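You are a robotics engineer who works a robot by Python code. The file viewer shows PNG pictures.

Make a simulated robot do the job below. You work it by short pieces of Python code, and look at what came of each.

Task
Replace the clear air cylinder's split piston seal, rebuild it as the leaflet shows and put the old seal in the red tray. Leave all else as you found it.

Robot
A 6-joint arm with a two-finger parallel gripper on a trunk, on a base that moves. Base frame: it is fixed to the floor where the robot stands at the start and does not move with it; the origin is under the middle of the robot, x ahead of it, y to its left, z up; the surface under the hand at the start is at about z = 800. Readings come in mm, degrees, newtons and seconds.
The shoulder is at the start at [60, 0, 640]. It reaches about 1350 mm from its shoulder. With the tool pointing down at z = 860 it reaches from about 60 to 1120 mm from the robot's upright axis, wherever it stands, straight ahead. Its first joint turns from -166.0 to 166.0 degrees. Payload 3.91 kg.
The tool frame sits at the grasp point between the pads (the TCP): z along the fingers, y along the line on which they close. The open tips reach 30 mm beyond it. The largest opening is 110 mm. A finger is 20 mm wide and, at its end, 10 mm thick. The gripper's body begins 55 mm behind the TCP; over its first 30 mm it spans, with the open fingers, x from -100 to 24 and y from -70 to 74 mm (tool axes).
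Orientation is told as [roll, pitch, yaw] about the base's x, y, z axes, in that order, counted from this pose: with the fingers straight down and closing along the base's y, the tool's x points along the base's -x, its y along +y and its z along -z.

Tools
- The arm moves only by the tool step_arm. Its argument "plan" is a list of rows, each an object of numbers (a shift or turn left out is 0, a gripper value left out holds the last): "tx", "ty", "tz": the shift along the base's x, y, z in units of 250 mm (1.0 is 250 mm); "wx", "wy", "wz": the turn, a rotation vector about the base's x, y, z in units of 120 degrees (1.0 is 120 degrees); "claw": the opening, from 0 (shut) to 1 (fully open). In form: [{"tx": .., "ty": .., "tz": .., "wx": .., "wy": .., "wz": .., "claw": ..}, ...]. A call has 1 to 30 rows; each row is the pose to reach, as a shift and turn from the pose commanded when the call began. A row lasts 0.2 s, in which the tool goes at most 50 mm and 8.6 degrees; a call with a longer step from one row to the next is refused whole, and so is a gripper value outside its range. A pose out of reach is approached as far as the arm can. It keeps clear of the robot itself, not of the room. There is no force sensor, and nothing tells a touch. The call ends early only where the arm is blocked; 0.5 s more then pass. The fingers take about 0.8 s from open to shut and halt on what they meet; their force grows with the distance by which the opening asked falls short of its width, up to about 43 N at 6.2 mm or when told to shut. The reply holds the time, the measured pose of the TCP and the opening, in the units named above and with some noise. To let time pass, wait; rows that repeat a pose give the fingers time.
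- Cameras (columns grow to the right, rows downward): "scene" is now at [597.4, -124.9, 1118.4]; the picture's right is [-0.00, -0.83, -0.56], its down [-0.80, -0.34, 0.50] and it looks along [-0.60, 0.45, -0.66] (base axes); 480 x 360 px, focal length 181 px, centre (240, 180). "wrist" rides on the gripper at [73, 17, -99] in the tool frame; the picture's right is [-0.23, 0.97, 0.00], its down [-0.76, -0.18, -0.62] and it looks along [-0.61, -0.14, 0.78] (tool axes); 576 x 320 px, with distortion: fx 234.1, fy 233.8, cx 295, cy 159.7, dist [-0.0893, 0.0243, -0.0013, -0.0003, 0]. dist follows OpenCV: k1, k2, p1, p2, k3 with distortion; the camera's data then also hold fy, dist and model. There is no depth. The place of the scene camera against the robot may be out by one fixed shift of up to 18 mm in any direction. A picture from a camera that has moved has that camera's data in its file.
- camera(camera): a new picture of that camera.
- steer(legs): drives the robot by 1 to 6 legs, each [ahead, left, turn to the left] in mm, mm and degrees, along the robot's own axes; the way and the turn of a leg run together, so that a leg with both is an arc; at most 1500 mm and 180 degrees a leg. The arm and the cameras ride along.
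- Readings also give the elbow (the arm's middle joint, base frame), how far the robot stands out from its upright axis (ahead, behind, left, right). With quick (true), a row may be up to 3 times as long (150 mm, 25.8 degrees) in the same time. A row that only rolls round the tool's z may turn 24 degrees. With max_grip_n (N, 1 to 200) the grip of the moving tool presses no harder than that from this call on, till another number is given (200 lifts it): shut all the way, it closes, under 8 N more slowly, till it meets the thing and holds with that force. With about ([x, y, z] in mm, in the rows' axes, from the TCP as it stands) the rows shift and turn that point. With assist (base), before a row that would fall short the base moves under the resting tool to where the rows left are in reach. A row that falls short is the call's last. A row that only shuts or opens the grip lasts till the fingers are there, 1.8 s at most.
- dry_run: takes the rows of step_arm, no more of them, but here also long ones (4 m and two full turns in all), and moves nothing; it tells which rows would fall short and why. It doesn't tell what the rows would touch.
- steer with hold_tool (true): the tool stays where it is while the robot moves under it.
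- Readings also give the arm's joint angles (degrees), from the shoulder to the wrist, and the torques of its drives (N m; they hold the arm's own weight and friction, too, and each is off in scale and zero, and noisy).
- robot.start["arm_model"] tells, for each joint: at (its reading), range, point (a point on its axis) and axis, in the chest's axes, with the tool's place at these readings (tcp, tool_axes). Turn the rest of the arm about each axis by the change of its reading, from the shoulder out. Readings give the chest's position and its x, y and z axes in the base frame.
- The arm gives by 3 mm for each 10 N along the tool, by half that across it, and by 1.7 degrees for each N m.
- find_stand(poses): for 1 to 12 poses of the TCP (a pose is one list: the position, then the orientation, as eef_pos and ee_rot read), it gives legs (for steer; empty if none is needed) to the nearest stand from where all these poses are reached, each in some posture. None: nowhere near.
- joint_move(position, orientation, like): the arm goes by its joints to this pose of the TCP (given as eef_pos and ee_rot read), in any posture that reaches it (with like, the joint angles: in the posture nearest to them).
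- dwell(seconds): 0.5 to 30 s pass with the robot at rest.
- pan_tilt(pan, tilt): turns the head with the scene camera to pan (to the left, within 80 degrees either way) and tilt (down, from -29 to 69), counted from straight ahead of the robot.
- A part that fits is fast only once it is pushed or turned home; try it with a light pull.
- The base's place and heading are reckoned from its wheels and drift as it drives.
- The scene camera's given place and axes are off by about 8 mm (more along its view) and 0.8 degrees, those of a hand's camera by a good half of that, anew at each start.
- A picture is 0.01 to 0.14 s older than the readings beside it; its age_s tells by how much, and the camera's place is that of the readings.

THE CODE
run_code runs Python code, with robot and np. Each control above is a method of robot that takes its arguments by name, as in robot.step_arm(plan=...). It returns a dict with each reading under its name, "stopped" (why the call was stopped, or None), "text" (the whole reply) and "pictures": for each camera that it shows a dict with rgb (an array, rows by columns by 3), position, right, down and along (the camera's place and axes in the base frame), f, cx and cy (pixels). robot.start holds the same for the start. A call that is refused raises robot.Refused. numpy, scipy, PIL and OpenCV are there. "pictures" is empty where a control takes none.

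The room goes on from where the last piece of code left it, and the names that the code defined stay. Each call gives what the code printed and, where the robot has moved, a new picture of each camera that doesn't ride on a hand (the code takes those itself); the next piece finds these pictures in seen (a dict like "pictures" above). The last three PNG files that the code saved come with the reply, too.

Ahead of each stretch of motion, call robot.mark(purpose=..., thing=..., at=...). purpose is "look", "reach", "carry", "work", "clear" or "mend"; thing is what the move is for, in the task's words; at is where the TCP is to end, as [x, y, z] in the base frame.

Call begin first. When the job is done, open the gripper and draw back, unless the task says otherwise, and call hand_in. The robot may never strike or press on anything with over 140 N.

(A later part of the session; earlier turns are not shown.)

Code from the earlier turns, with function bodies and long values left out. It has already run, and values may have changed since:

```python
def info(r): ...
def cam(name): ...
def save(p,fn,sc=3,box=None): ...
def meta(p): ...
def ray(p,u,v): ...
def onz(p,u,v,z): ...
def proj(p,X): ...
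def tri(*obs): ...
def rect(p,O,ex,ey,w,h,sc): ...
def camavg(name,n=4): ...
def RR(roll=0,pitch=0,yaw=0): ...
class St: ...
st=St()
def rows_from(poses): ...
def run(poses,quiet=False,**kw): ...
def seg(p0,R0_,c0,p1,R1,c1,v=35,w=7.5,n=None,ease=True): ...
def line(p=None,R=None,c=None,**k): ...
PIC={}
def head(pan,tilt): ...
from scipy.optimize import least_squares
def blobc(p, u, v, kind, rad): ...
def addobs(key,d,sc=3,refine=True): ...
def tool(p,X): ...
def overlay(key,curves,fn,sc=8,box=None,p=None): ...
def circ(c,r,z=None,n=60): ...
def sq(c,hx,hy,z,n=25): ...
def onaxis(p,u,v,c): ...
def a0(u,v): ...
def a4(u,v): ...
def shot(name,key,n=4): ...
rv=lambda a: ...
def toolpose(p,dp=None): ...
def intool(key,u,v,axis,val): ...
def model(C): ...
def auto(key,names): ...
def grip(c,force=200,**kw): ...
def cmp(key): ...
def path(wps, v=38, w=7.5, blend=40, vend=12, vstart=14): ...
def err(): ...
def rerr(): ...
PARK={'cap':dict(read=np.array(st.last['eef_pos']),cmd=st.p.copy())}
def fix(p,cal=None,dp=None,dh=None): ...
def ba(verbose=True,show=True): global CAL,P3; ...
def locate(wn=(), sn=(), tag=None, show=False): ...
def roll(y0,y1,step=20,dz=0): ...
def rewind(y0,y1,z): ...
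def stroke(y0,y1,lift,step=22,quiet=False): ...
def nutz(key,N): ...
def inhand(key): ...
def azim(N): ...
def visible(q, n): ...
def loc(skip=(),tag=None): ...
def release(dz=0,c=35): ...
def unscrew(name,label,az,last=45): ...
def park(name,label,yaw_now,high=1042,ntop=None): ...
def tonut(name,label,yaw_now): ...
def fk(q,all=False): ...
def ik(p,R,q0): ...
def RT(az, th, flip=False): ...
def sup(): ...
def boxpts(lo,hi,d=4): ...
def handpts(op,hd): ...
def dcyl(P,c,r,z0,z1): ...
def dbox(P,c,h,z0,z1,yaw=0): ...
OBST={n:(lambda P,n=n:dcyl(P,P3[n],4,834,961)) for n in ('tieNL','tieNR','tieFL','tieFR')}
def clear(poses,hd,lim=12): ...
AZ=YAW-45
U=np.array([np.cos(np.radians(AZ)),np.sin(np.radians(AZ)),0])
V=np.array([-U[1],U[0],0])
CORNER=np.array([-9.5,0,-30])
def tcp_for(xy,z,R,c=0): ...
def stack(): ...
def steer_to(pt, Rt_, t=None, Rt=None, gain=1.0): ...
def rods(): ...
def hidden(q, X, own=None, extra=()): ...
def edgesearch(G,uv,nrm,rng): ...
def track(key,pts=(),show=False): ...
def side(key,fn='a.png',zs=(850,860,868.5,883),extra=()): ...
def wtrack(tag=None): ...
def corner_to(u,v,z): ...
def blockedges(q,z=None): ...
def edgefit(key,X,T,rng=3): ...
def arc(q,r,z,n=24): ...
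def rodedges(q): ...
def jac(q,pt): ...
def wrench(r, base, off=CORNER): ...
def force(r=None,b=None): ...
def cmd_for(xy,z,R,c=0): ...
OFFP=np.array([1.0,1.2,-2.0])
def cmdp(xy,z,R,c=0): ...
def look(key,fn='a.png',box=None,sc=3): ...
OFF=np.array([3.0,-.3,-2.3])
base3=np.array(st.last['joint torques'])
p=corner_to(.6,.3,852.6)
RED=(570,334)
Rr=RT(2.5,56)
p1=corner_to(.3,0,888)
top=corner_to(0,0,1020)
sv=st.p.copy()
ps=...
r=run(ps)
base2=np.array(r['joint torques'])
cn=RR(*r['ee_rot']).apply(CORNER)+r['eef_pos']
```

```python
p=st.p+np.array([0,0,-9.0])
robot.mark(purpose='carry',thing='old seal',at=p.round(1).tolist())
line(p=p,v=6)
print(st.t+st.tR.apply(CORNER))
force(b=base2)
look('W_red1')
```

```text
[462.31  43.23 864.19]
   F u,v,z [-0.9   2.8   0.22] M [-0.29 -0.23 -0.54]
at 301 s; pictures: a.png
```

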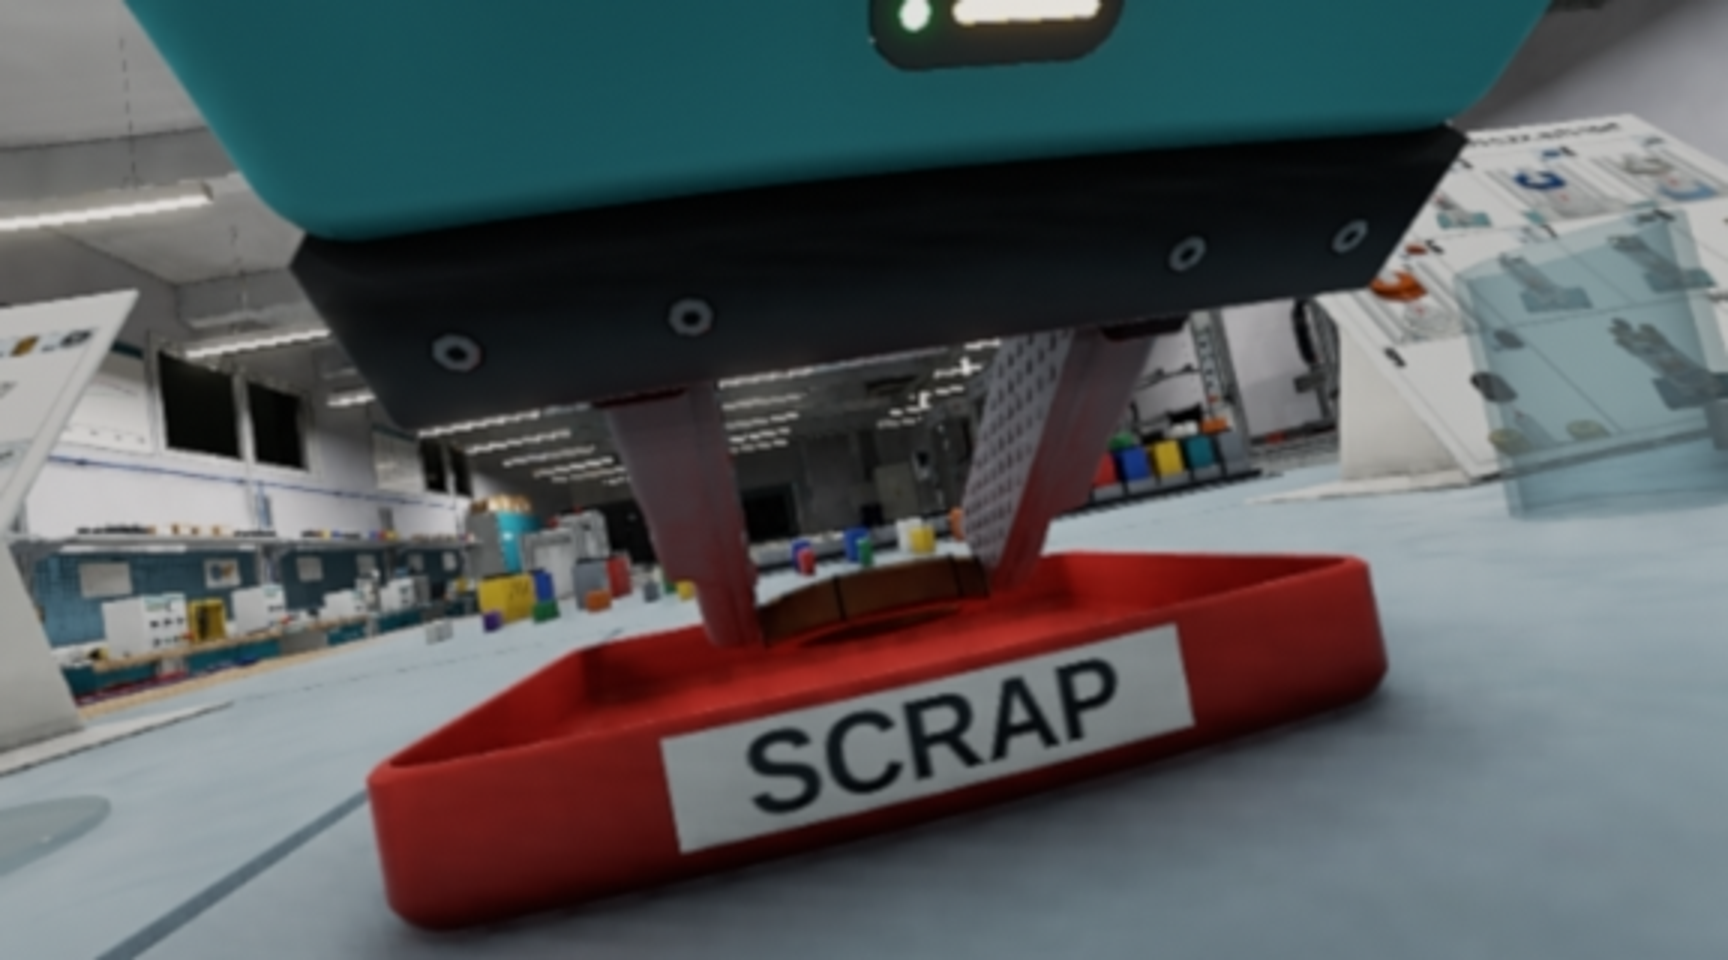

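```python
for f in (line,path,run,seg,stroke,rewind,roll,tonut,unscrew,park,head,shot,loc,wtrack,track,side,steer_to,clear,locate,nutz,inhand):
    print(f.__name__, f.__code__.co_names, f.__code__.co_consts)
r=run(line(p=p,v=6))
force(b=base2)
look('W_red1')
```

```text
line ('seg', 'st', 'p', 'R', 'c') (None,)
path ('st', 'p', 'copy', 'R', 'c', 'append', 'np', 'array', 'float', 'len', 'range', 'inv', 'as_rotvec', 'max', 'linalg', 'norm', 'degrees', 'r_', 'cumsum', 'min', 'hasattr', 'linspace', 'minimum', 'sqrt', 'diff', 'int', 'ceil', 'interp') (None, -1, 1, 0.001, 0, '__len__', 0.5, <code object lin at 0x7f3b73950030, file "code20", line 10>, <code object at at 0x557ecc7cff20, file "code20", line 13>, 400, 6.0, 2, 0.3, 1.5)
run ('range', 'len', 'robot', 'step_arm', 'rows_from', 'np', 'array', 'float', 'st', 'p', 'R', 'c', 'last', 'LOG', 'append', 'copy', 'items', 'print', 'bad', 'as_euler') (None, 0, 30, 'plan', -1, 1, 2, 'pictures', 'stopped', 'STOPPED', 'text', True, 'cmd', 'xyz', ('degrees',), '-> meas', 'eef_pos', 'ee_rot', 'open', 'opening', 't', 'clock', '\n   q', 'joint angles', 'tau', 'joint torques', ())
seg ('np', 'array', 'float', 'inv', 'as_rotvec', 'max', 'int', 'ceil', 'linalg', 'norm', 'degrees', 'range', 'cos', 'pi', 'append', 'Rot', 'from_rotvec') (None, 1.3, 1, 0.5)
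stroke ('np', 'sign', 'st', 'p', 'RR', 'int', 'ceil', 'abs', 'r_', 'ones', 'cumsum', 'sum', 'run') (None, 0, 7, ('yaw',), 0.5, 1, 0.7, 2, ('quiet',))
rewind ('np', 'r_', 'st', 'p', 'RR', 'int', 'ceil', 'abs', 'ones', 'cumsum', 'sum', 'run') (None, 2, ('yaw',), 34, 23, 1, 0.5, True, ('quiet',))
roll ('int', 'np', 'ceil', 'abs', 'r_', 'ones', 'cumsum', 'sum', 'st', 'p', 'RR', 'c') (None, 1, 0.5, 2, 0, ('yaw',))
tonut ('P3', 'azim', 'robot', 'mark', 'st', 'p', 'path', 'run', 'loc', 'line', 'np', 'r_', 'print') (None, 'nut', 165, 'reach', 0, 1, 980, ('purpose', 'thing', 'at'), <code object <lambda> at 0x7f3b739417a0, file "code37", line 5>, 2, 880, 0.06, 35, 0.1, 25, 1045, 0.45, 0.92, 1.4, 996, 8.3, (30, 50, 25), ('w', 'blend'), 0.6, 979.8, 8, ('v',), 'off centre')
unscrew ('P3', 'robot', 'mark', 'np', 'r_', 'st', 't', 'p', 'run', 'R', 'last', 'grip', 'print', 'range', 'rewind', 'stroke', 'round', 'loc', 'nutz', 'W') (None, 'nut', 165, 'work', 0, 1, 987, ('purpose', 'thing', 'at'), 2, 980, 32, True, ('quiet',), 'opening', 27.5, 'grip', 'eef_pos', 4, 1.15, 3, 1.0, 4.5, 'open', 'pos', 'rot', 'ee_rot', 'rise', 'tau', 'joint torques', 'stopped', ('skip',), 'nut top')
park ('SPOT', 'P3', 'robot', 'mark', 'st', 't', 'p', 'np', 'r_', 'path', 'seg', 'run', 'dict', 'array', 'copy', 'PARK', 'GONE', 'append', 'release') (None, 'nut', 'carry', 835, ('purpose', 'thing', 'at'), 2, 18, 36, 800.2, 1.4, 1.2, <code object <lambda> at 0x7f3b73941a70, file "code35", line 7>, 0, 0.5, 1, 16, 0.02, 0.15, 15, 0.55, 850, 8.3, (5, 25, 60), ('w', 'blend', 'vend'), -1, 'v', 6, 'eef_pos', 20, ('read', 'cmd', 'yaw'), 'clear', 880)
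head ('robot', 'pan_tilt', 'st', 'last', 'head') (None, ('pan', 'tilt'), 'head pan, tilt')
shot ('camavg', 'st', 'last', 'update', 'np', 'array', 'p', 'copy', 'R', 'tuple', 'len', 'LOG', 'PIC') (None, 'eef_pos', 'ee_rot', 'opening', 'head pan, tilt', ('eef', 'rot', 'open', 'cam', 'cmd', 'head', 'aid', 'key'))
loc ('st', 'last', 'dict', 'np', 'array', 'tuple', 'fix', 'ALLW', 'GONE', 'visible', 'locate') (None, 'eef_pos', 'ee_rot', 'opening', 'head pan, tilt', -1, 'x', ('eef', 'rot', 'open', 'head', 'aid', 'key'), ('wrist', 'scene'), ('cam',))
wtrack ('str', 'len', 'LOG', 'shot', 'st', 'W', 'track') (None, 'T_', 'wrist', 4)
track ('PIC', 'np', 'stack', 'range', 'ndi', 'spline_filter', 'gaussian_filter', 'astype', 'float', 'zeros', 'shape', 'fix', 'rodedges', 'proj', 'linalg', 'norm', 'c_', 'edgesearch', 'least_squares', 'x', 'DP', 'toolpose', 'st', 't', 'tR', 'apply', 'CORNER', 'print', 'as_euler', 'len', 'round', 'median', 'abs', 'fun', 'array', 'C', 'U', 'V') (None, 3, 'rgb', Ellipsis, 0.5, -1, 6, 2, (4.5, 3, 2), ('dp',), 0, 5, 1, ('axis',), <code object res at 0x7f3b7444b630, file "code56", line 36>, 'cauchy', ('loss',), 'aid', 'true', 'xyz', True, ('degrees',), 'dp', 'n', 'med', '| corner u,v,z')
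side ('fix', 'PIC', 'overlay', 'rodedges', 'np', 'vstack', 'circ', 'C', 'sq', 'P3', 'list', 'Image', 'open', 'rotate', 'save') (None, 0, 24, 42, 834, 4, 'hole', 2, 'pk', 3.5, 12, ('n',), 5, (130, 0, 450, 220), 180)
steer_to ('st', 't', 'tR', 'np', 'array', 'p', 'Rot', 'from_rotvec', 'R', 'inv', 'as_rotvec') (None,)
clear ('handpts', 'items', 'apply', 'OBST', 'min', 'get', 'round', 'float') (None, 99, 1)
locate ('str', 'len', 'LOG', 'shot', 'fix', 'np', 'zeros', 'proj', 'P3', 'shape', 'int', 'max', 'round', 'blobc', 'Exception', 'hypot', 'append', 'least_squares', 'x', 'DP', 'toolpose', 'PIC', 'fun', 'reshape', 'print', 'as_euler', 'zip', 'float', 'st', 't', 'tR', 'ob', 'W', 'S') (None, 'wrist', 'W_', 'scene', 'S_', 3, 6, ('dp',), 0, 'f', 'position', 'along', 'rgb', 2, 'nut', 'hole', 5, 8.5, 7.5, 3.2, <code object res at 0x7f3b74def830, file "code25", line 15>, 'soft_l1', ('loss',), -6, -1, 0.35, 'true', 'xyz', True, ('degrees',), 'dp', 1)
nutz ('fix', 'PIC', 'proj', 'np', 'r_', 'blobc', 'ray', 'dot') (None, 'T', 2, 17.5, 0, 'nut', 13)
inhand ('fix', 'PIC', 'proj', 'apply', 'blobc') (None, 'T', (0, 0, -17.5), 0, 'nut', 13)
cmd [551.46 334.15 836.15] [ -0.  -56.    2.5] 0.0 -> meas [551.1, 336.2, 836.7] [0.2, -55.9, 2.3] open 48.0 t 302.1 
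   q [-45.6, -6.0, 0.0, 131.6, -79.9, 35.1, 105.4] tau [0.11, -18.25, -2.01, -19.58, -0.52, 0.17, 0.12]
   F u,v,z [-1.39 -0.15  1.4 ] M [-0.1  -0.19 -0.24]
at 302 s; pictures: scene, a.png
```

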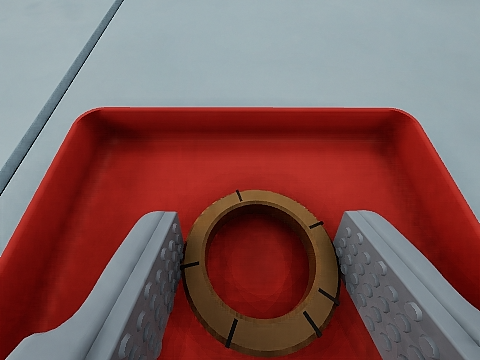

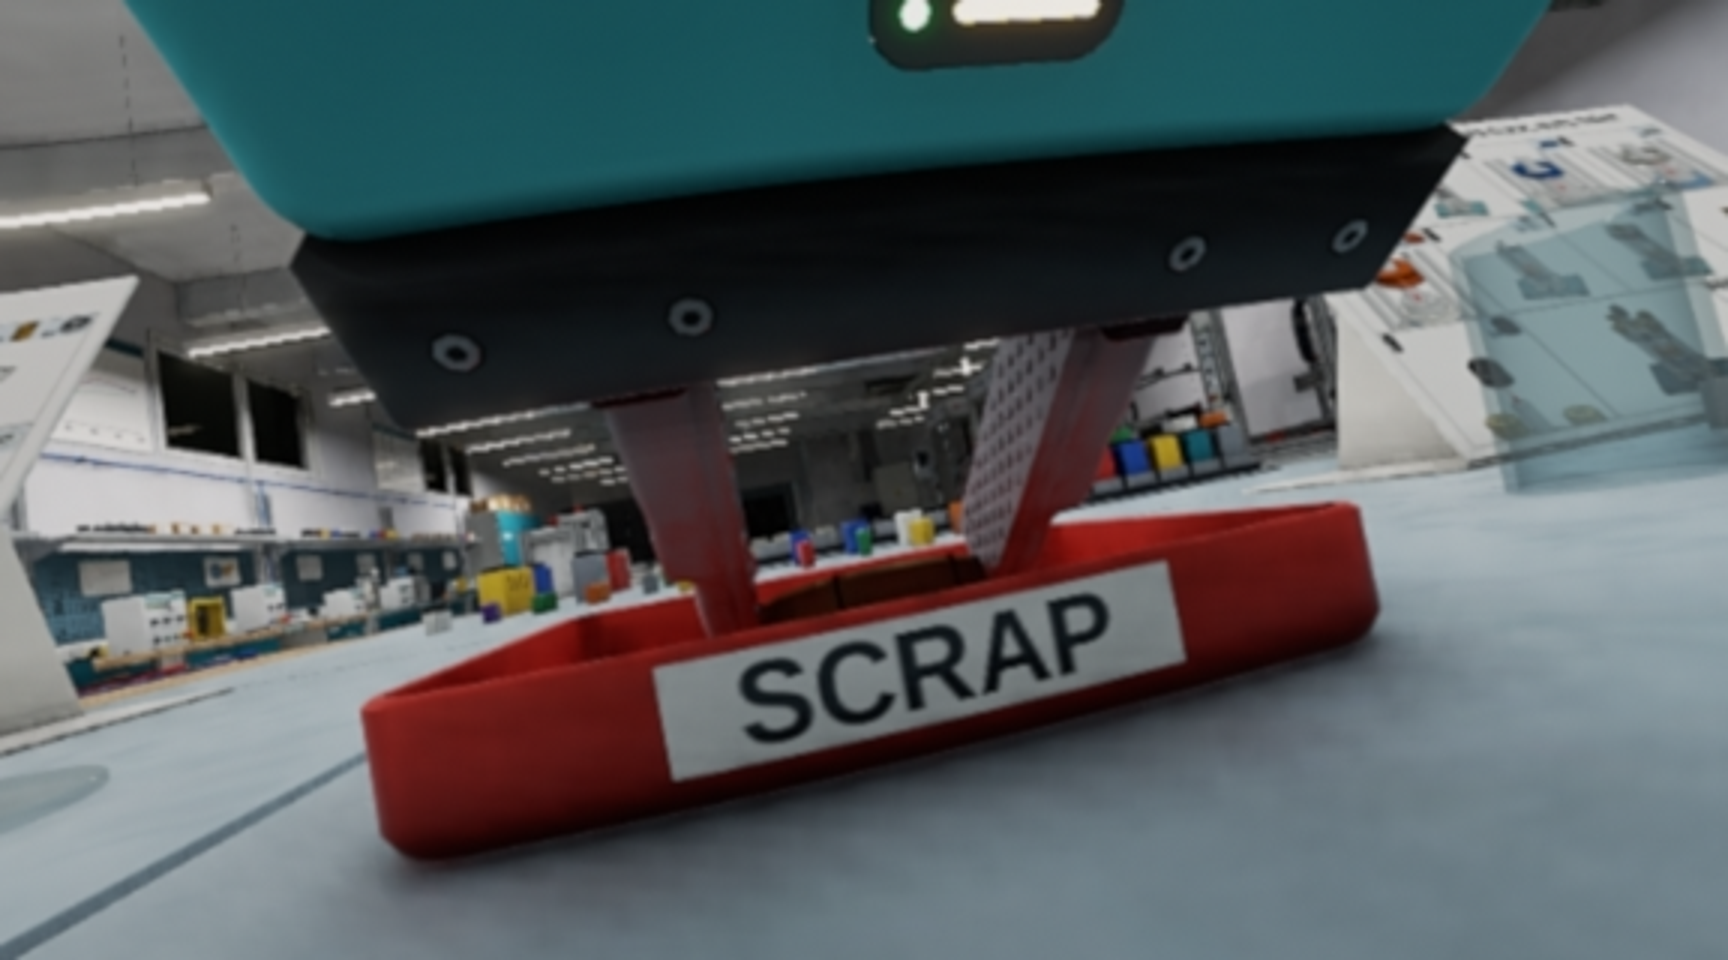

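```python
robot.mark(purpose='clear',thing='old seal',at=(st.p+[0,0,60]).round(1).tolist())
release(0,56)
HELD=False
look('W_red2')
q0=np.array(st.last['joint angles'])
def simq(poses,q0=None):
    q=np.array(st.last['joint angles']) if q0 is None else q0
    out=[]
    for p,R,c in poses:
        r=ik(p,R,q)
        q=r[0] if isinstance(r,tuple) else r
        out.append(np.array(q))
    return np.array(out)
print(ik(st.p,st.R,q0))
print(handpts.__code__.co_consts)
```

```text
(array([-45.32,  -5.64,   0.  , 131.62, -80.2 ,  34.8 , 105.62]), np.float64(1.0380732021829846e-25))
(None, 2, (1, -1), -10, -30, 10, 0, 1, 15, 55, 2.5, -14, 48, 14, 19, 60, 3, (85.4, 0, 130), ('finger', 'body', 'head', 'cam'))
at 303 s; pictures: scene, a.png
```

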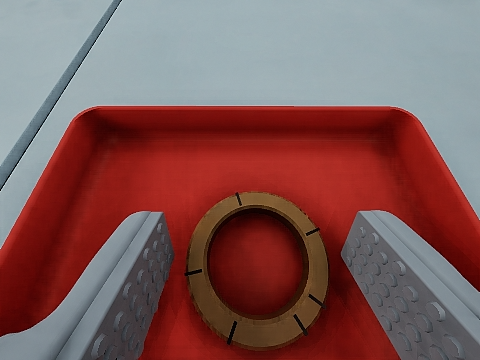

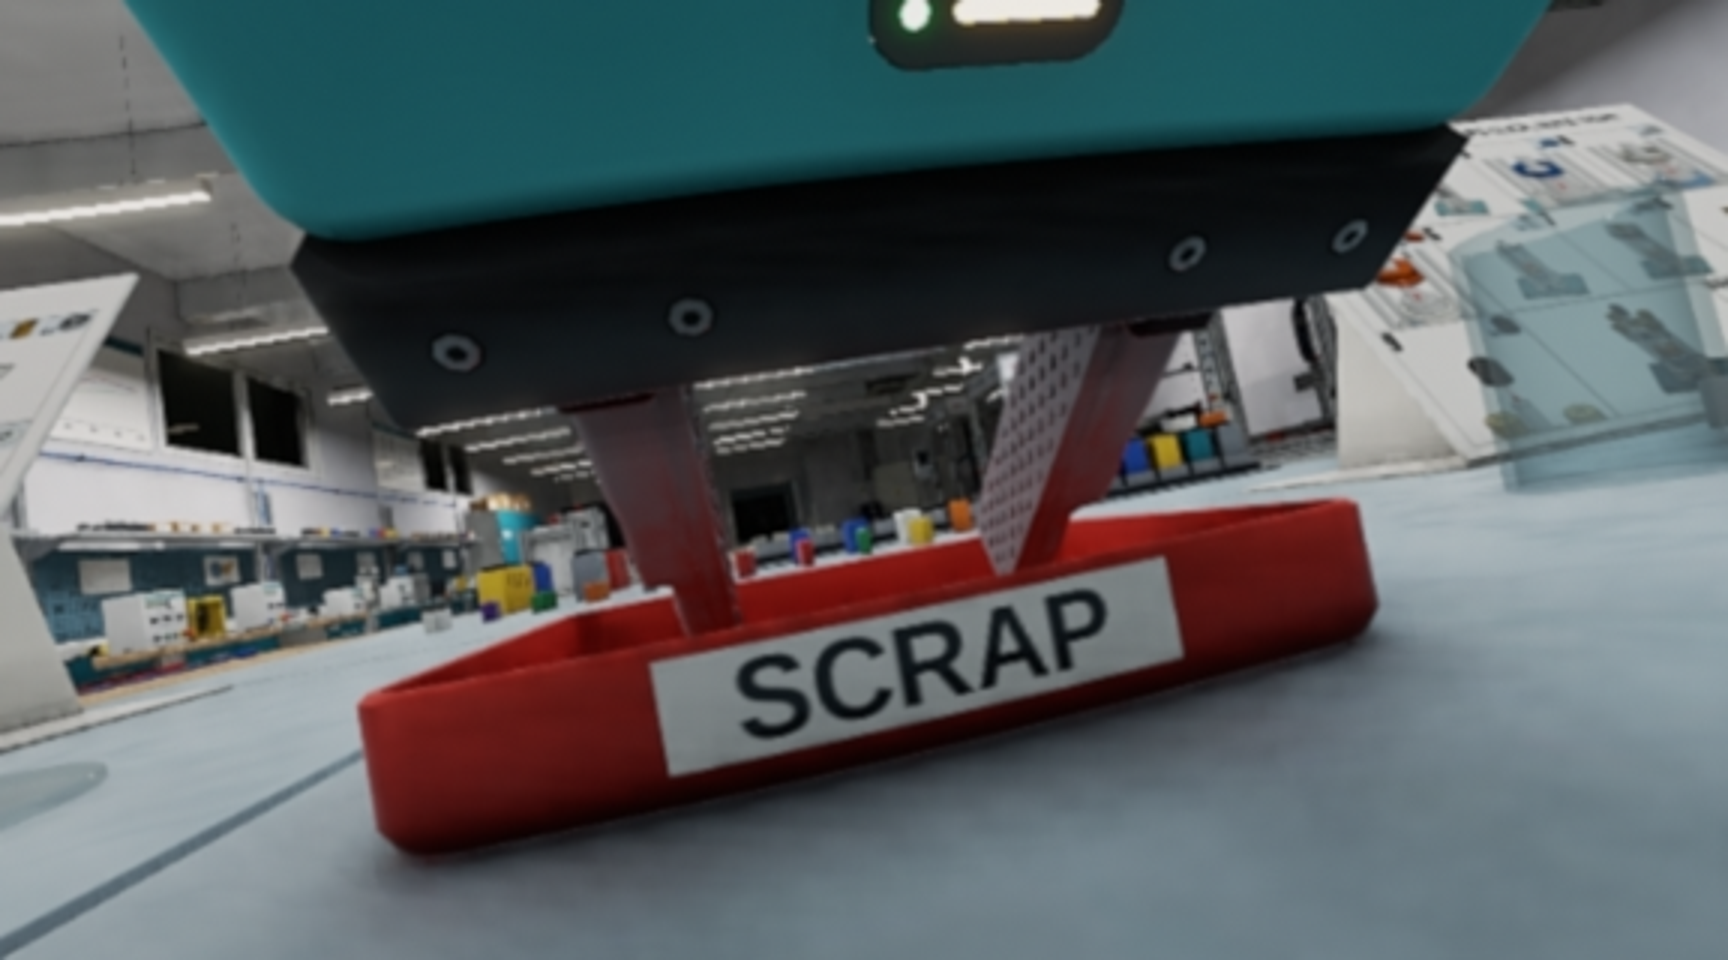

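```python
shot('scene','S_red2')
Rg=RT(5.5,55.5)
G=P3['ring'][:2]
pg=tcp_for(G,850,Rg,0)
print(pg)
wps=[(st.p+[0,0,60],st.R,56),
     (np.array([560,215,1065.]),RT(2,46),58),
     (np.array([580,-110,1065.]),RT(4,46),62),
     (pg+[0,0,55],Rg,64),
     (pg,Rg,64)]
ps=path(wps,v=42,blend=60)
Q=simq(ps)
print(len(ps)); print(np.round(Q,0)); print(np.abs(np.diff(Q,axis=0)).max(0))
print(clear(ps,(0,28),40))
```

```text
[ 601.22 -279.85  874.82]
25
[[-45.  -6.   0. 131. -78.  35. 103.]
 [-45.  -8.   0. 129. -74.  36.  98.]
 [-45.  -9.   0. 127. -69.  36.  92.]
 [-42. -12.   0. 125. -60.  37.  81.]
 [-40. -14.   0. 123. -51.  38.  70.]
 [-37. -16.   0. 120. -42.  40.  59.]
 [-33. -17.   0. 117. -35.  42.  49.]
 [-29. -18.   0. 115. -28.  44.  41.]
 [-24. -20.   0. 115. -23.  43.  33.]
 [-19. -21.   0. 116. -17.  41.  24.]
 [-12. -22.   0. 117. -10.  40.  15.]
 [ -6. -22.   0. 117.  -3.  39.   4.]
 [  1. -22.   0. 117.   5.  40.  -7.]
 [  7. -22.   0. 117.  12.  40. -17.]
 [ 14. -21.   0. 116.  19.  42. -27.]
 [ 19. -19.   0. 117.  25.  42. -36.]
 [ 24. -18.   0. 118.  33.  40. -46.]
 [ 28. -16.   0. 120.  41.  39. -56.]
 [ 32. -14.   0. 121.  49.  38. -67.]
 [ 35. -11.   0. 122.  57.  38. -77.]
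 [ 37.  -9.   0. 123.  63.  39. -85.]
 [ 38.  -8.   0. 124.  67.  38. -90.]
 [ 39.  -7.   0. 125.  69.  38. -93.]
 [ 39.  -6.   0. 127.  71.  37. -96.]
 [ 39.  -6.   0. 127.  73.  37. -97.]]
[ 6.59  2.44  0.    2.89  9.25  2.6  11.36]
{('finger', 'table'): 24.3, ('finger', 'redwall'): 21.3, ('body', 'redwall'): 38.9, ('cam', 'table'): 26.8}
at 303 s; pictures: none, as the robot has not moved
```

```python
run(ps[:3],quiet=True) if False else None
robot.mark(purpose='reach',thing='new seal',at=tcp_for(G,806,Rg,0).round(1).tolist())
r=run(ps)
base3=np.array(st.last['joint torques'])
shot('scene','S_green0'); save(PIC['S_green0'],'b.png',3)
look('W_green0')
```

```text
cmd [ 601.22 -279.85  874.82] [  0.  -55.5   5.5] 64 -> meas [599.6, -278.5, 875.2] [-0.1, -55.4, 5.3] open 62.8 t 309.4 
   q [38.4, -6.5, 0.0, 127.3, 72.3, 36.8, -96.8] tau [1.2, -18.68, -1.34, -19.64, 0.98, -0.15, 0.3]
at 309 s; pictures: scene, b.png, a.png
```

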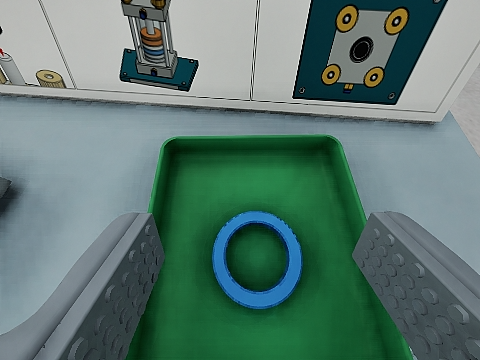

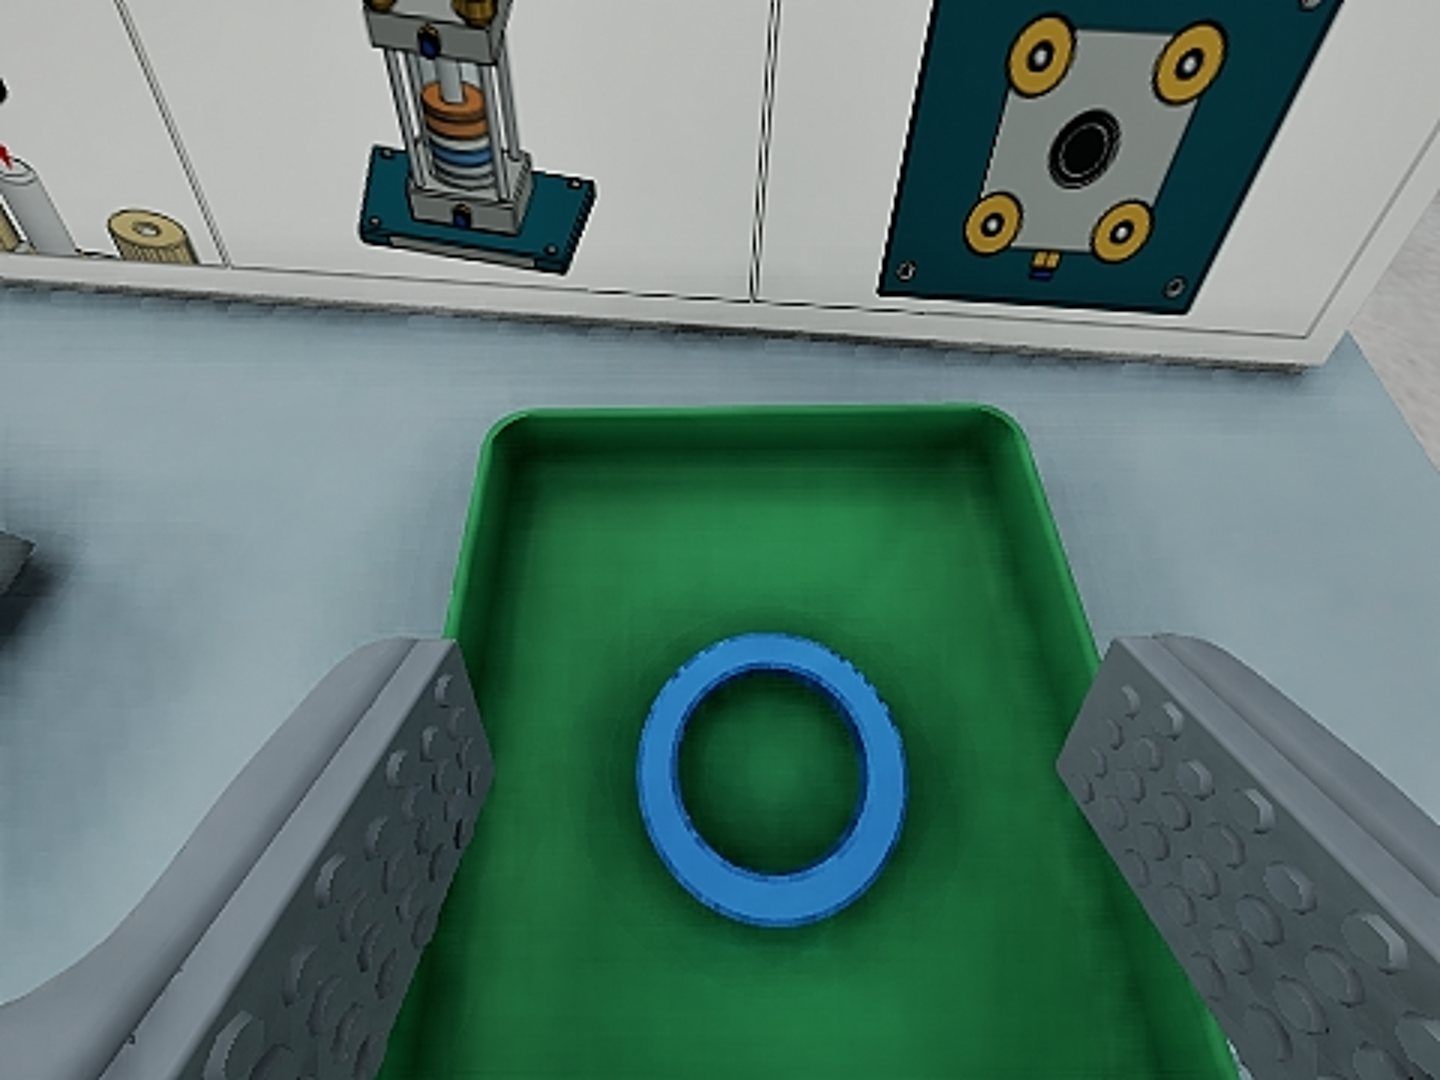

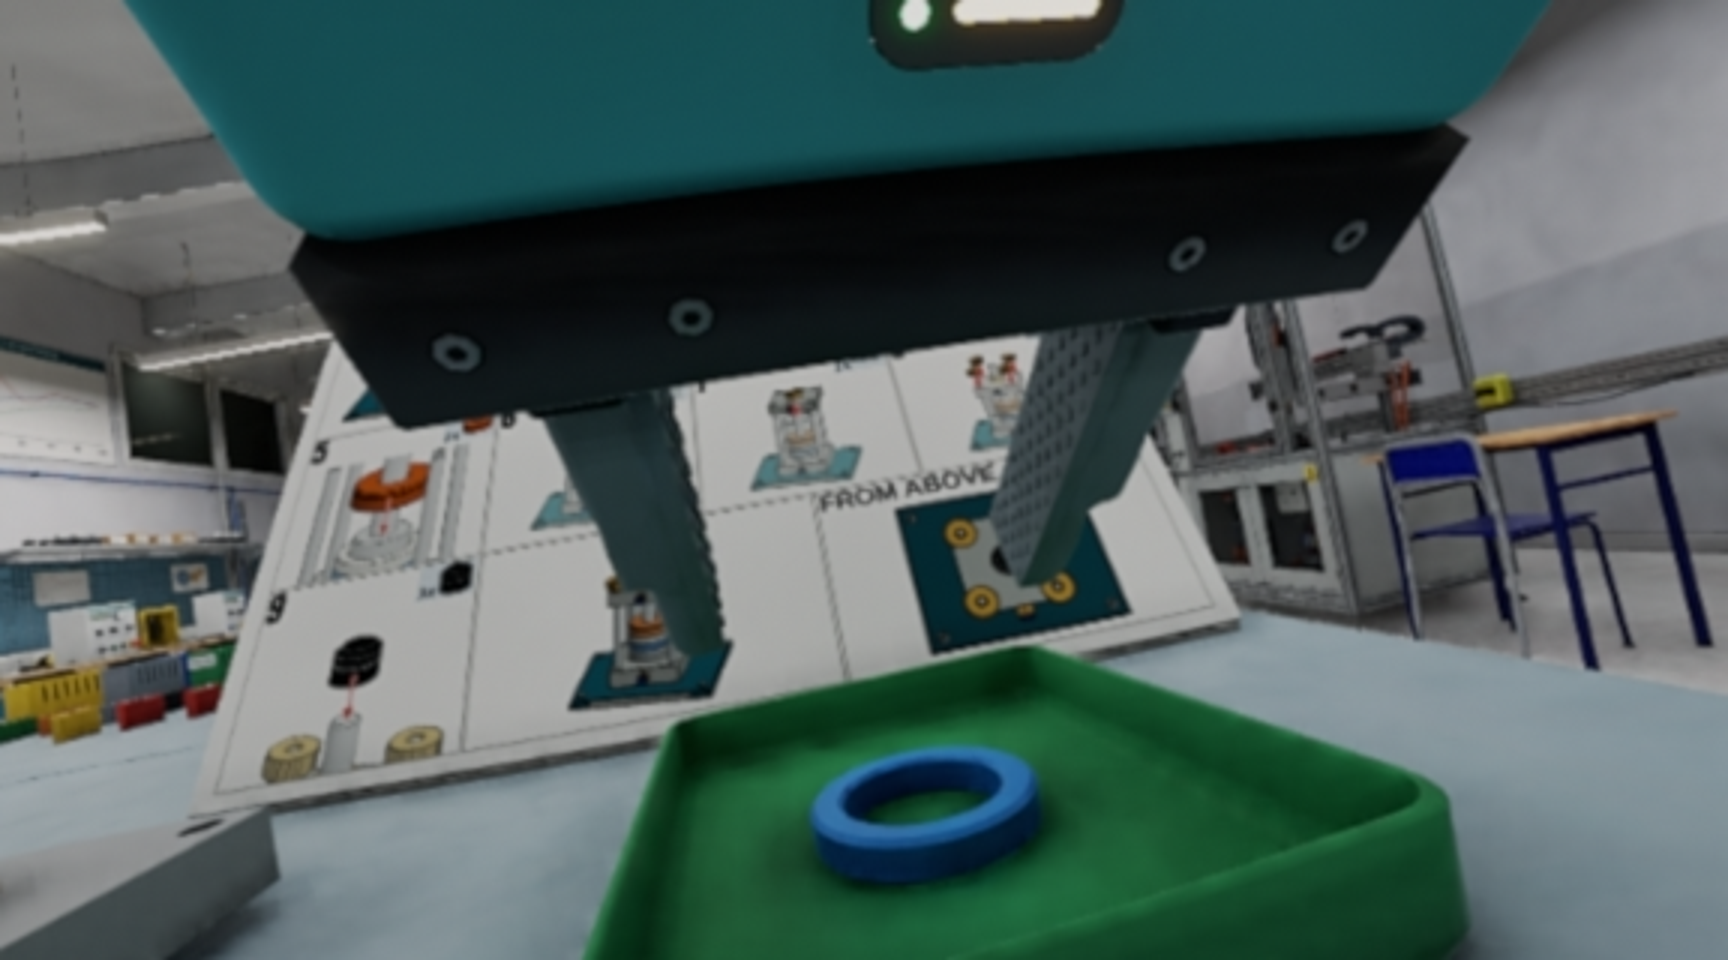

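```python
S=fix(PIC['S_green0']); W=fix(PIC['W_green0'])
print(S['position'],S['along'],W['position'])
import cv2
def bluemask(im):
    im=im.astype(float); return im[...,2]-0.5*(im[...,0]+im[...,1])
from skimage import measure
```

```text
[ 613.24 -270.24  915.95] [ 0.44  0.03 -0.9 ] [ 470.86 -267.12  871.57]
Traceback (most recent call last):
  File "code87", line 6, in <module>
    from skimage import measure
ModuleNotFoundError: No module named 'skimage'
at 309 s; pictures: none, as the robot has not moved
```

```python
def contours(G,thr,up=6):
    Gu=cv2.resize(G.astype(np.float32),None,fx=up,fy=up,interpolation=cv2.INTER_CUBIC)
    cs,h=cv2.findContours((Gu>thr).astype(np.uint8),cv2.RETR_CCOMP,cv2.CHAIN_APPROX_NONE)
    return [((c[:,0,:]+0.5)/up-0.5) for c in sorted(cs,key=lambda c:-cv2.contourArea(c))]
def bm(im):
    im=im.astype(float); return (im[...,2]-im[...,1])/(im.sum(-1)+30)
Bs=bm(S['rgb']); Bw=bm(W['rgb'])
print(Bs[258,[205,210,215,218,222,226,230,240]].round(2))
M=np.zeros_like(Bs); M[200:320,200:320]=1
cs=contours(np.where(M>0,Bs,-0.3),-0.03)
M=np.zeros_like(Bw); M[20:80,220:315]=1
cw=contours(np.where(M>0,Bw,-0.3),0.0)
print([len(c) for c in cs[:3]],[len(c) for c in cw[:3]])
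from scipy.spatial import ConvexHull
def pj(q,X): 
    X=np.atleast_2d(X); return np.array([proj(q,x) for x in X])[:,:2]
def sil(q,c,z0,h,r,ch=1.0):
    a=np.linspace(0,2*np.pi,90,endpoint=False)
    P=[np.c_[c[0]+rr*np.cos(a),c[1]+rr*np.sin(a),np.full(90,zz)] for rr,zz in((r-ch,z0),(r,z0+ch),(r,z0+h-ch),(r-ch,z0+h))]
    uv=pj(q,np.vstack(P)); H=ConvexHull(uv); return H.equations
def sd(eq,pts): return (pts@eq[:,:2].T+eq[:,2]).max(1)
def res(x): return np.r_[sd(sil(S,x[:2],x[2],x[3],24),cs[0][::25]),sd(sil(W,x[:2],x[2],x[3],24),cw[0][::20])]
o=least_squares(res,[620,-278,803,10],loss='soft_l1',diff_step=1e-5); print(o.x,np.abs(o.fun).mean())
o1=least_squares(lambda x:sd(sil(S,x[:2],x[2],10,24),cs[0][::25]),[620,-278,803],diff_step=1e-5); print('scene',o1.x,np.abs(o1.fun).mean())
o2=least_squares(lambda x:sd(sil(W,x[:2],x[2],x[3],24),cw[0][::20]),[620,-278,803,10],diff_step=1e-5); print('wrist',o2.x,np.abs(o2.fun).mean())
tp=toolpose(PIC['S_green0']); print(tp[0], tp[0]+tp[1].apply(CORNER))
for s in(1,-1): print(proj(S,tp[0]+tp[1].apply(CORNER+[0,s*31.6,0])), proj(W,tp[0]+tp[1].apply(CORNER+[0,s*31.6,0])))
e=np.array([onz(S,u,v,o.x[2]+1) for u,v in cs[1][::20]]); print('ID',2*np.linalg.norm(e[:,:2]-e[:,:2].mean(0),axis=1).mean())
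```

```text
[-0.21 -0.19  0.16  0.17  0.16  0.05 -0.25 -0.2 ]
[1624, 1064] [1128, 478]

Python died in this piece (out of memory, or a crash in a library). The names are as they were before it; the robot is as its last call left it.
at 309 s; pictures: none, as the robot has not moved
```

```python
S=fix(PIC['S_green0']); W=fix(PIC['W_green0'])
import cv2
def contours(G,thr,up=6):
    Gu=cv2.resize(G.astype(np.float32),None,fx=up,fy=up,interpolation=cv2.INTER_CUBIC)
    cs,h=cv2.findContours((Gu>thr).astype(np.uint8),cv2.RETR_CCOMP,cv2.CHAIN_APPROX_NONE)
    return [((c[:,0,:]+0.5)/up-0.5) for c in sorted(cs,key=lambda c:-cv2.contourArea(c))]
def bm(im):
    im=im.astype(float); return (im[...,2]-im[...,1])/(im.sum(-1)+30)
Bs=bm(S['rgb']); Bw=bm(W['rgb'])
M=np.zeros_like(Bs); M[200:320,200:320]=1
cs=contours(np.where(M>0,Bs,-0.3),-0.03)
M=np.zeros_like(Bw); M[20:80,220:315]=1
cw=contours(np.where(M>0,Bw,-0.3),0.0)
print([len(c) for c in cs[:3]],[len(c) for c in cw[:3]])
print(np.shape(proj(S,np.array([[620,-278,812.],[621,-278,812.]]))))
```

```text
[1624, 1064] [1128, 478]
(2, 2)
at 309 s; pictures: none, as the robot has not moved
```

```python
_an=np.linspace(0,2*np.pi,24,endpoint=False); DN=np.c_[np.cos(_an),np.sin(_an)]
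def sup2(uv): return (uv@DN.T).max(0)
def ringpts(c,z0,h,r,ch=1.0,n=120):
    a=np.linspace(0,2*np.pi,n,endpoint=False)
    return np.vstack([np.c_[c[0]+rr*np.cos(a),c[1]+rr*np.sin(a),np.full(n,zz)] for rr,zz in((r-ch,z0),(r,z0+ch),(r,z0+h-ch),(r-ch,z0+h))])
hs,hw=sup2(cs[0]),sup2(cw[0])
fs=lambda x:sup2(proj(S,ringpts(x[:2],x[2],x[3],24)))-hs
fw=lambda x:sup2(proj(W,ringpts(x[:2],x[2],x[3],24)))-hw
o=least_squares(lambda x:np.r_[fs(x),fw(x)],[620,-278,803,10.]); print('both',o.x,np.abs(o.fun).mean())
o1=least_squares(lambda x:fs(np.r_[x,10]),[620,-278,803.]); print('scene',o1.x,np.abs(o1.fun).mean())
o2=least_squares(fw,[620,-278,803,10.]); print('wrist',o2.x,np.abs(o2.fun).mean())
tp=toolpose(PIC['S_green0']); print(tp[0], tp[0]+tp[1].apply(CORNER))
for s in(1,-1): print(proj(S,tp[0]+tp[1].apply(CORNER+[0,s*31.6,0])), proj(W,tp[0]+tp[1].apply(CORNER+[0,s*31.6,0])))
e=np.array([onz(S,u,v,o.x[2]+1) for u,v in cs[1][::20]]); print('ID',2*np.linalg.norm(e[:,:2]-e[:,:2].mean(0),axis=1).mean())
```

```text
both [ 620.92 -279.8   803.52    9.42] 0.4482598781839982
scene [ 621.   -279.55  804.11] 0.07348211009340637
wrist [ 619.38 -279.87  804.42    8.55] 0.20462757377483873
[ 599.6 -278.5  875.2] [ 618.82 -276.77  850.34]
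[[164.65 252.73]] [[333.76 104.39]]
[[351.51 251.75]] [[236.81 124.15]]
ID 33.90942496029227
at 309 s; pictures: none, as the robot has not moved
```

```python
p=st.p+np.array([2.2,-2.2,-43.6])
r=run(line(p=p,c=58,v=22))
force(b=base3)
shot('scene','S_green1'); save(PIC['S_green1'],'b.png',3)
look('W_green1')
tp=toolpose(PIC['S_green1']); print(tp[0], tp[0]+tp[1].apply(CORNER))
def bluefit(key,box=None,guess=(621,-279.6,803.5)):
    S=fix(PIC[key]); B=bm(S['rgb']); c=contours(B,-0.03 if box is None else box)
    return c
```

```text
cmd [ 603.42 -282.05  831.22] [  0.  -55.5   5.5] 58.0 -> meas [602.9, -281.1, 833.2] [0.2, -55.4, 5.2] open 57.8 t 310.7 
   q [38.5, -3.9, 0.0, 129.8, 79.0, 35.6, -105.1] tau [0.95, -20.25, -1.2, -19.7, 0.75, 0.14, 0.15]
   F u,v,z [-2.52 -0.48  1.78] M [-0.19 -0.05  0.06]
[ 602.9 -281.1  833.2] [ 622.11 -279.25  808.34]
at 311 s; pictures: scene, b.png, a.png
```

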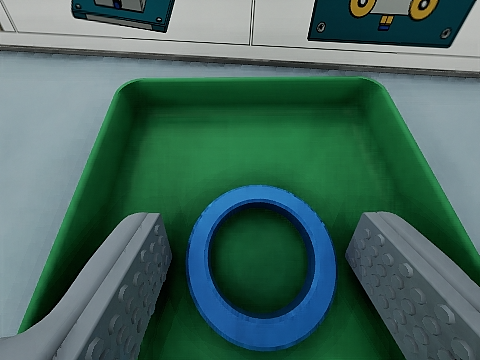

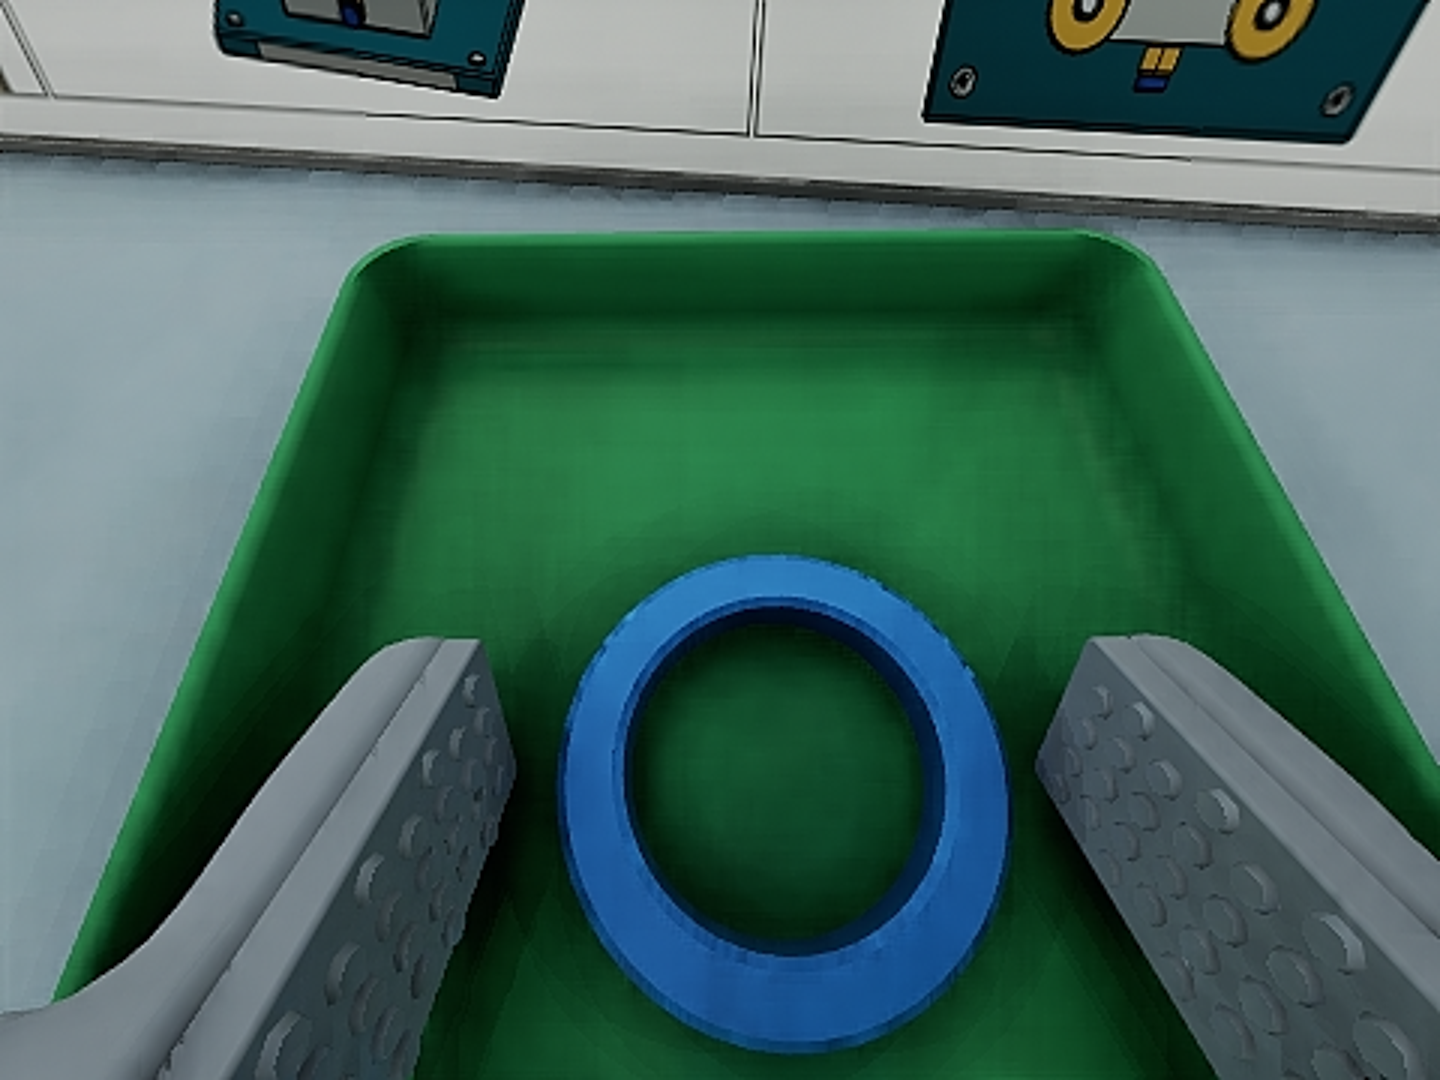

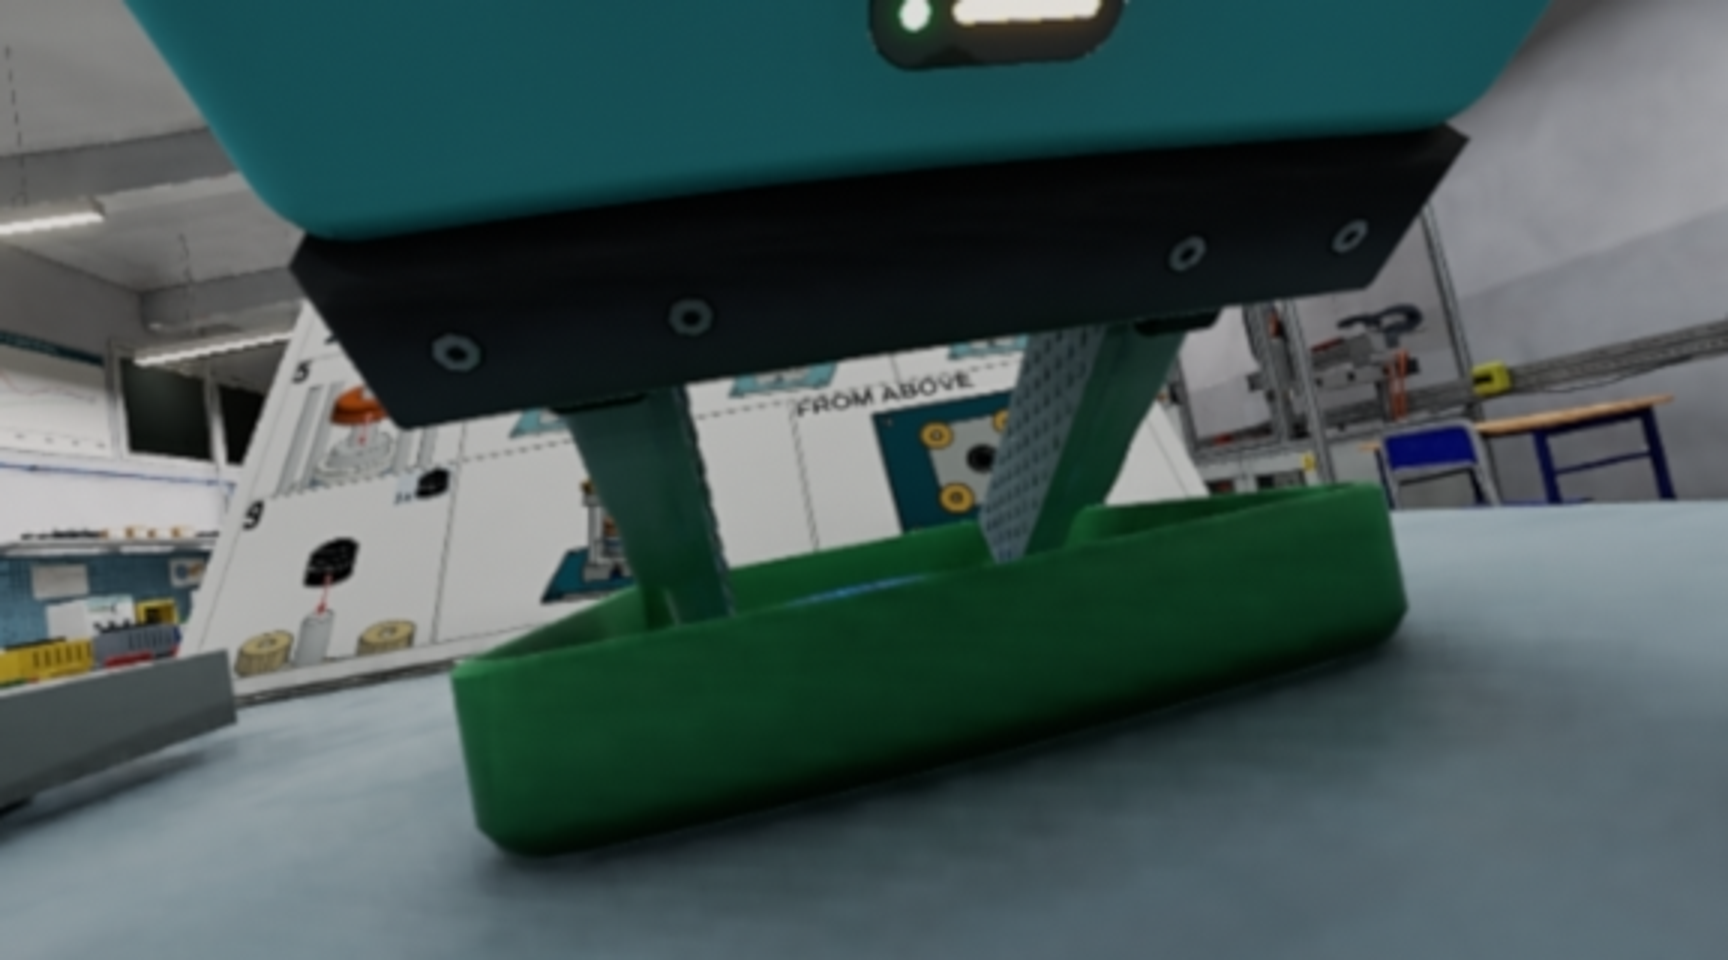

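```python
def bluefit(key,guess,h=10):
    S=fix(PIC[key]); B=bm(S['rgb']); M=np.zeros_like(B); M[170:360,175:345]=1
    c=contours(np.where(M>0,B,-0.3),0.06)
    hs=sup2(c[0]); o=least_squares(lambda x:sup2(proj(S,ringpts(x[:2],x[2],h,24)))-hs,guess)
    tp=toolpose(PIC[key]); cor=tp[0]+tp[1].apply(CORNER)
    d=o.x-cor; u=tp[1].apply([0,0,-1.]); u[2]=0; u/=np.linalg.norm(u); v=np.cross([0,0,1],u)
    print('ring',o.x,'res',np.abs(o.fun).mean().round(2),'rel corner u,v,z',np.round([d@u,d@v,d[2]],2)); return o.x
B=bm(PIC['S_green1']['rgb']); print(B[262,168:200:2].round(2))
bluefit('S_green1',[621,-279.6,803.5])
```

```text
[ 0.07  0.03 -0.1  -0.14 -0.2  -0.22 -0.24 -0.23 -0.08  0.21  0.23  0.23  0.22  0.22  0.22  0.22]
ring [ 621.83 -279.52  802.74] res 0.13 rel corner u,v,z [-0.31 -0.24 -5.61]
at 311 s; pictures: none, as the robot has not moved
```

```python
r=run(line(p=st.p+[0.3,-0.2,-2.0],n=1)+[(st.p+[0.3,-0.2,-2.0],st.R,st.c)],quiet=True)
force(b=base3)
shot('scene','S_green2'); bluefit('S_green2',[621,-279.6,803.5])
grip(0)
HELD=True
force(b=base3)
shot('scene','S_green3'); 
try: bluefit('S_green3',[621,-279.6,803.5])
except Exception as e: print(e)
save(PIC['S_green3'],'b.png',3)
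```

```text
F u,v,z [-5.15 -0.45  0.73] M [-0.03 -0.57 -0.23]
ring [ 622.62 -281.13  801.77] res 0.12 rel corner u,v,z [-0.14  0.58 -3.57]
cmd [ 603.72 -282.25  829.22] [  0.  -55.5   5.5] 0 -> meas [603.6, -283.2, 830.2] [-0.2, -55.5, 5.5] open 48.1 t 312.3 
   q [38.5, -3.7, 0.0, 129.9, 79.5, 35.4, -105.9] tau [0.65, -19.15, -0.71, -17.11, 0.61, 0.06, 0.03]
   F u,v,z [-4.48 -0.23 -1.55] M [-0.05 -0.57 -0.17]
ring [ 623.41 -281.85  804.13] res 2.82 rel corner u,v,z [ 0.51 -0.45 -1.25]
at 312 s; pictures: scene, b.png
```

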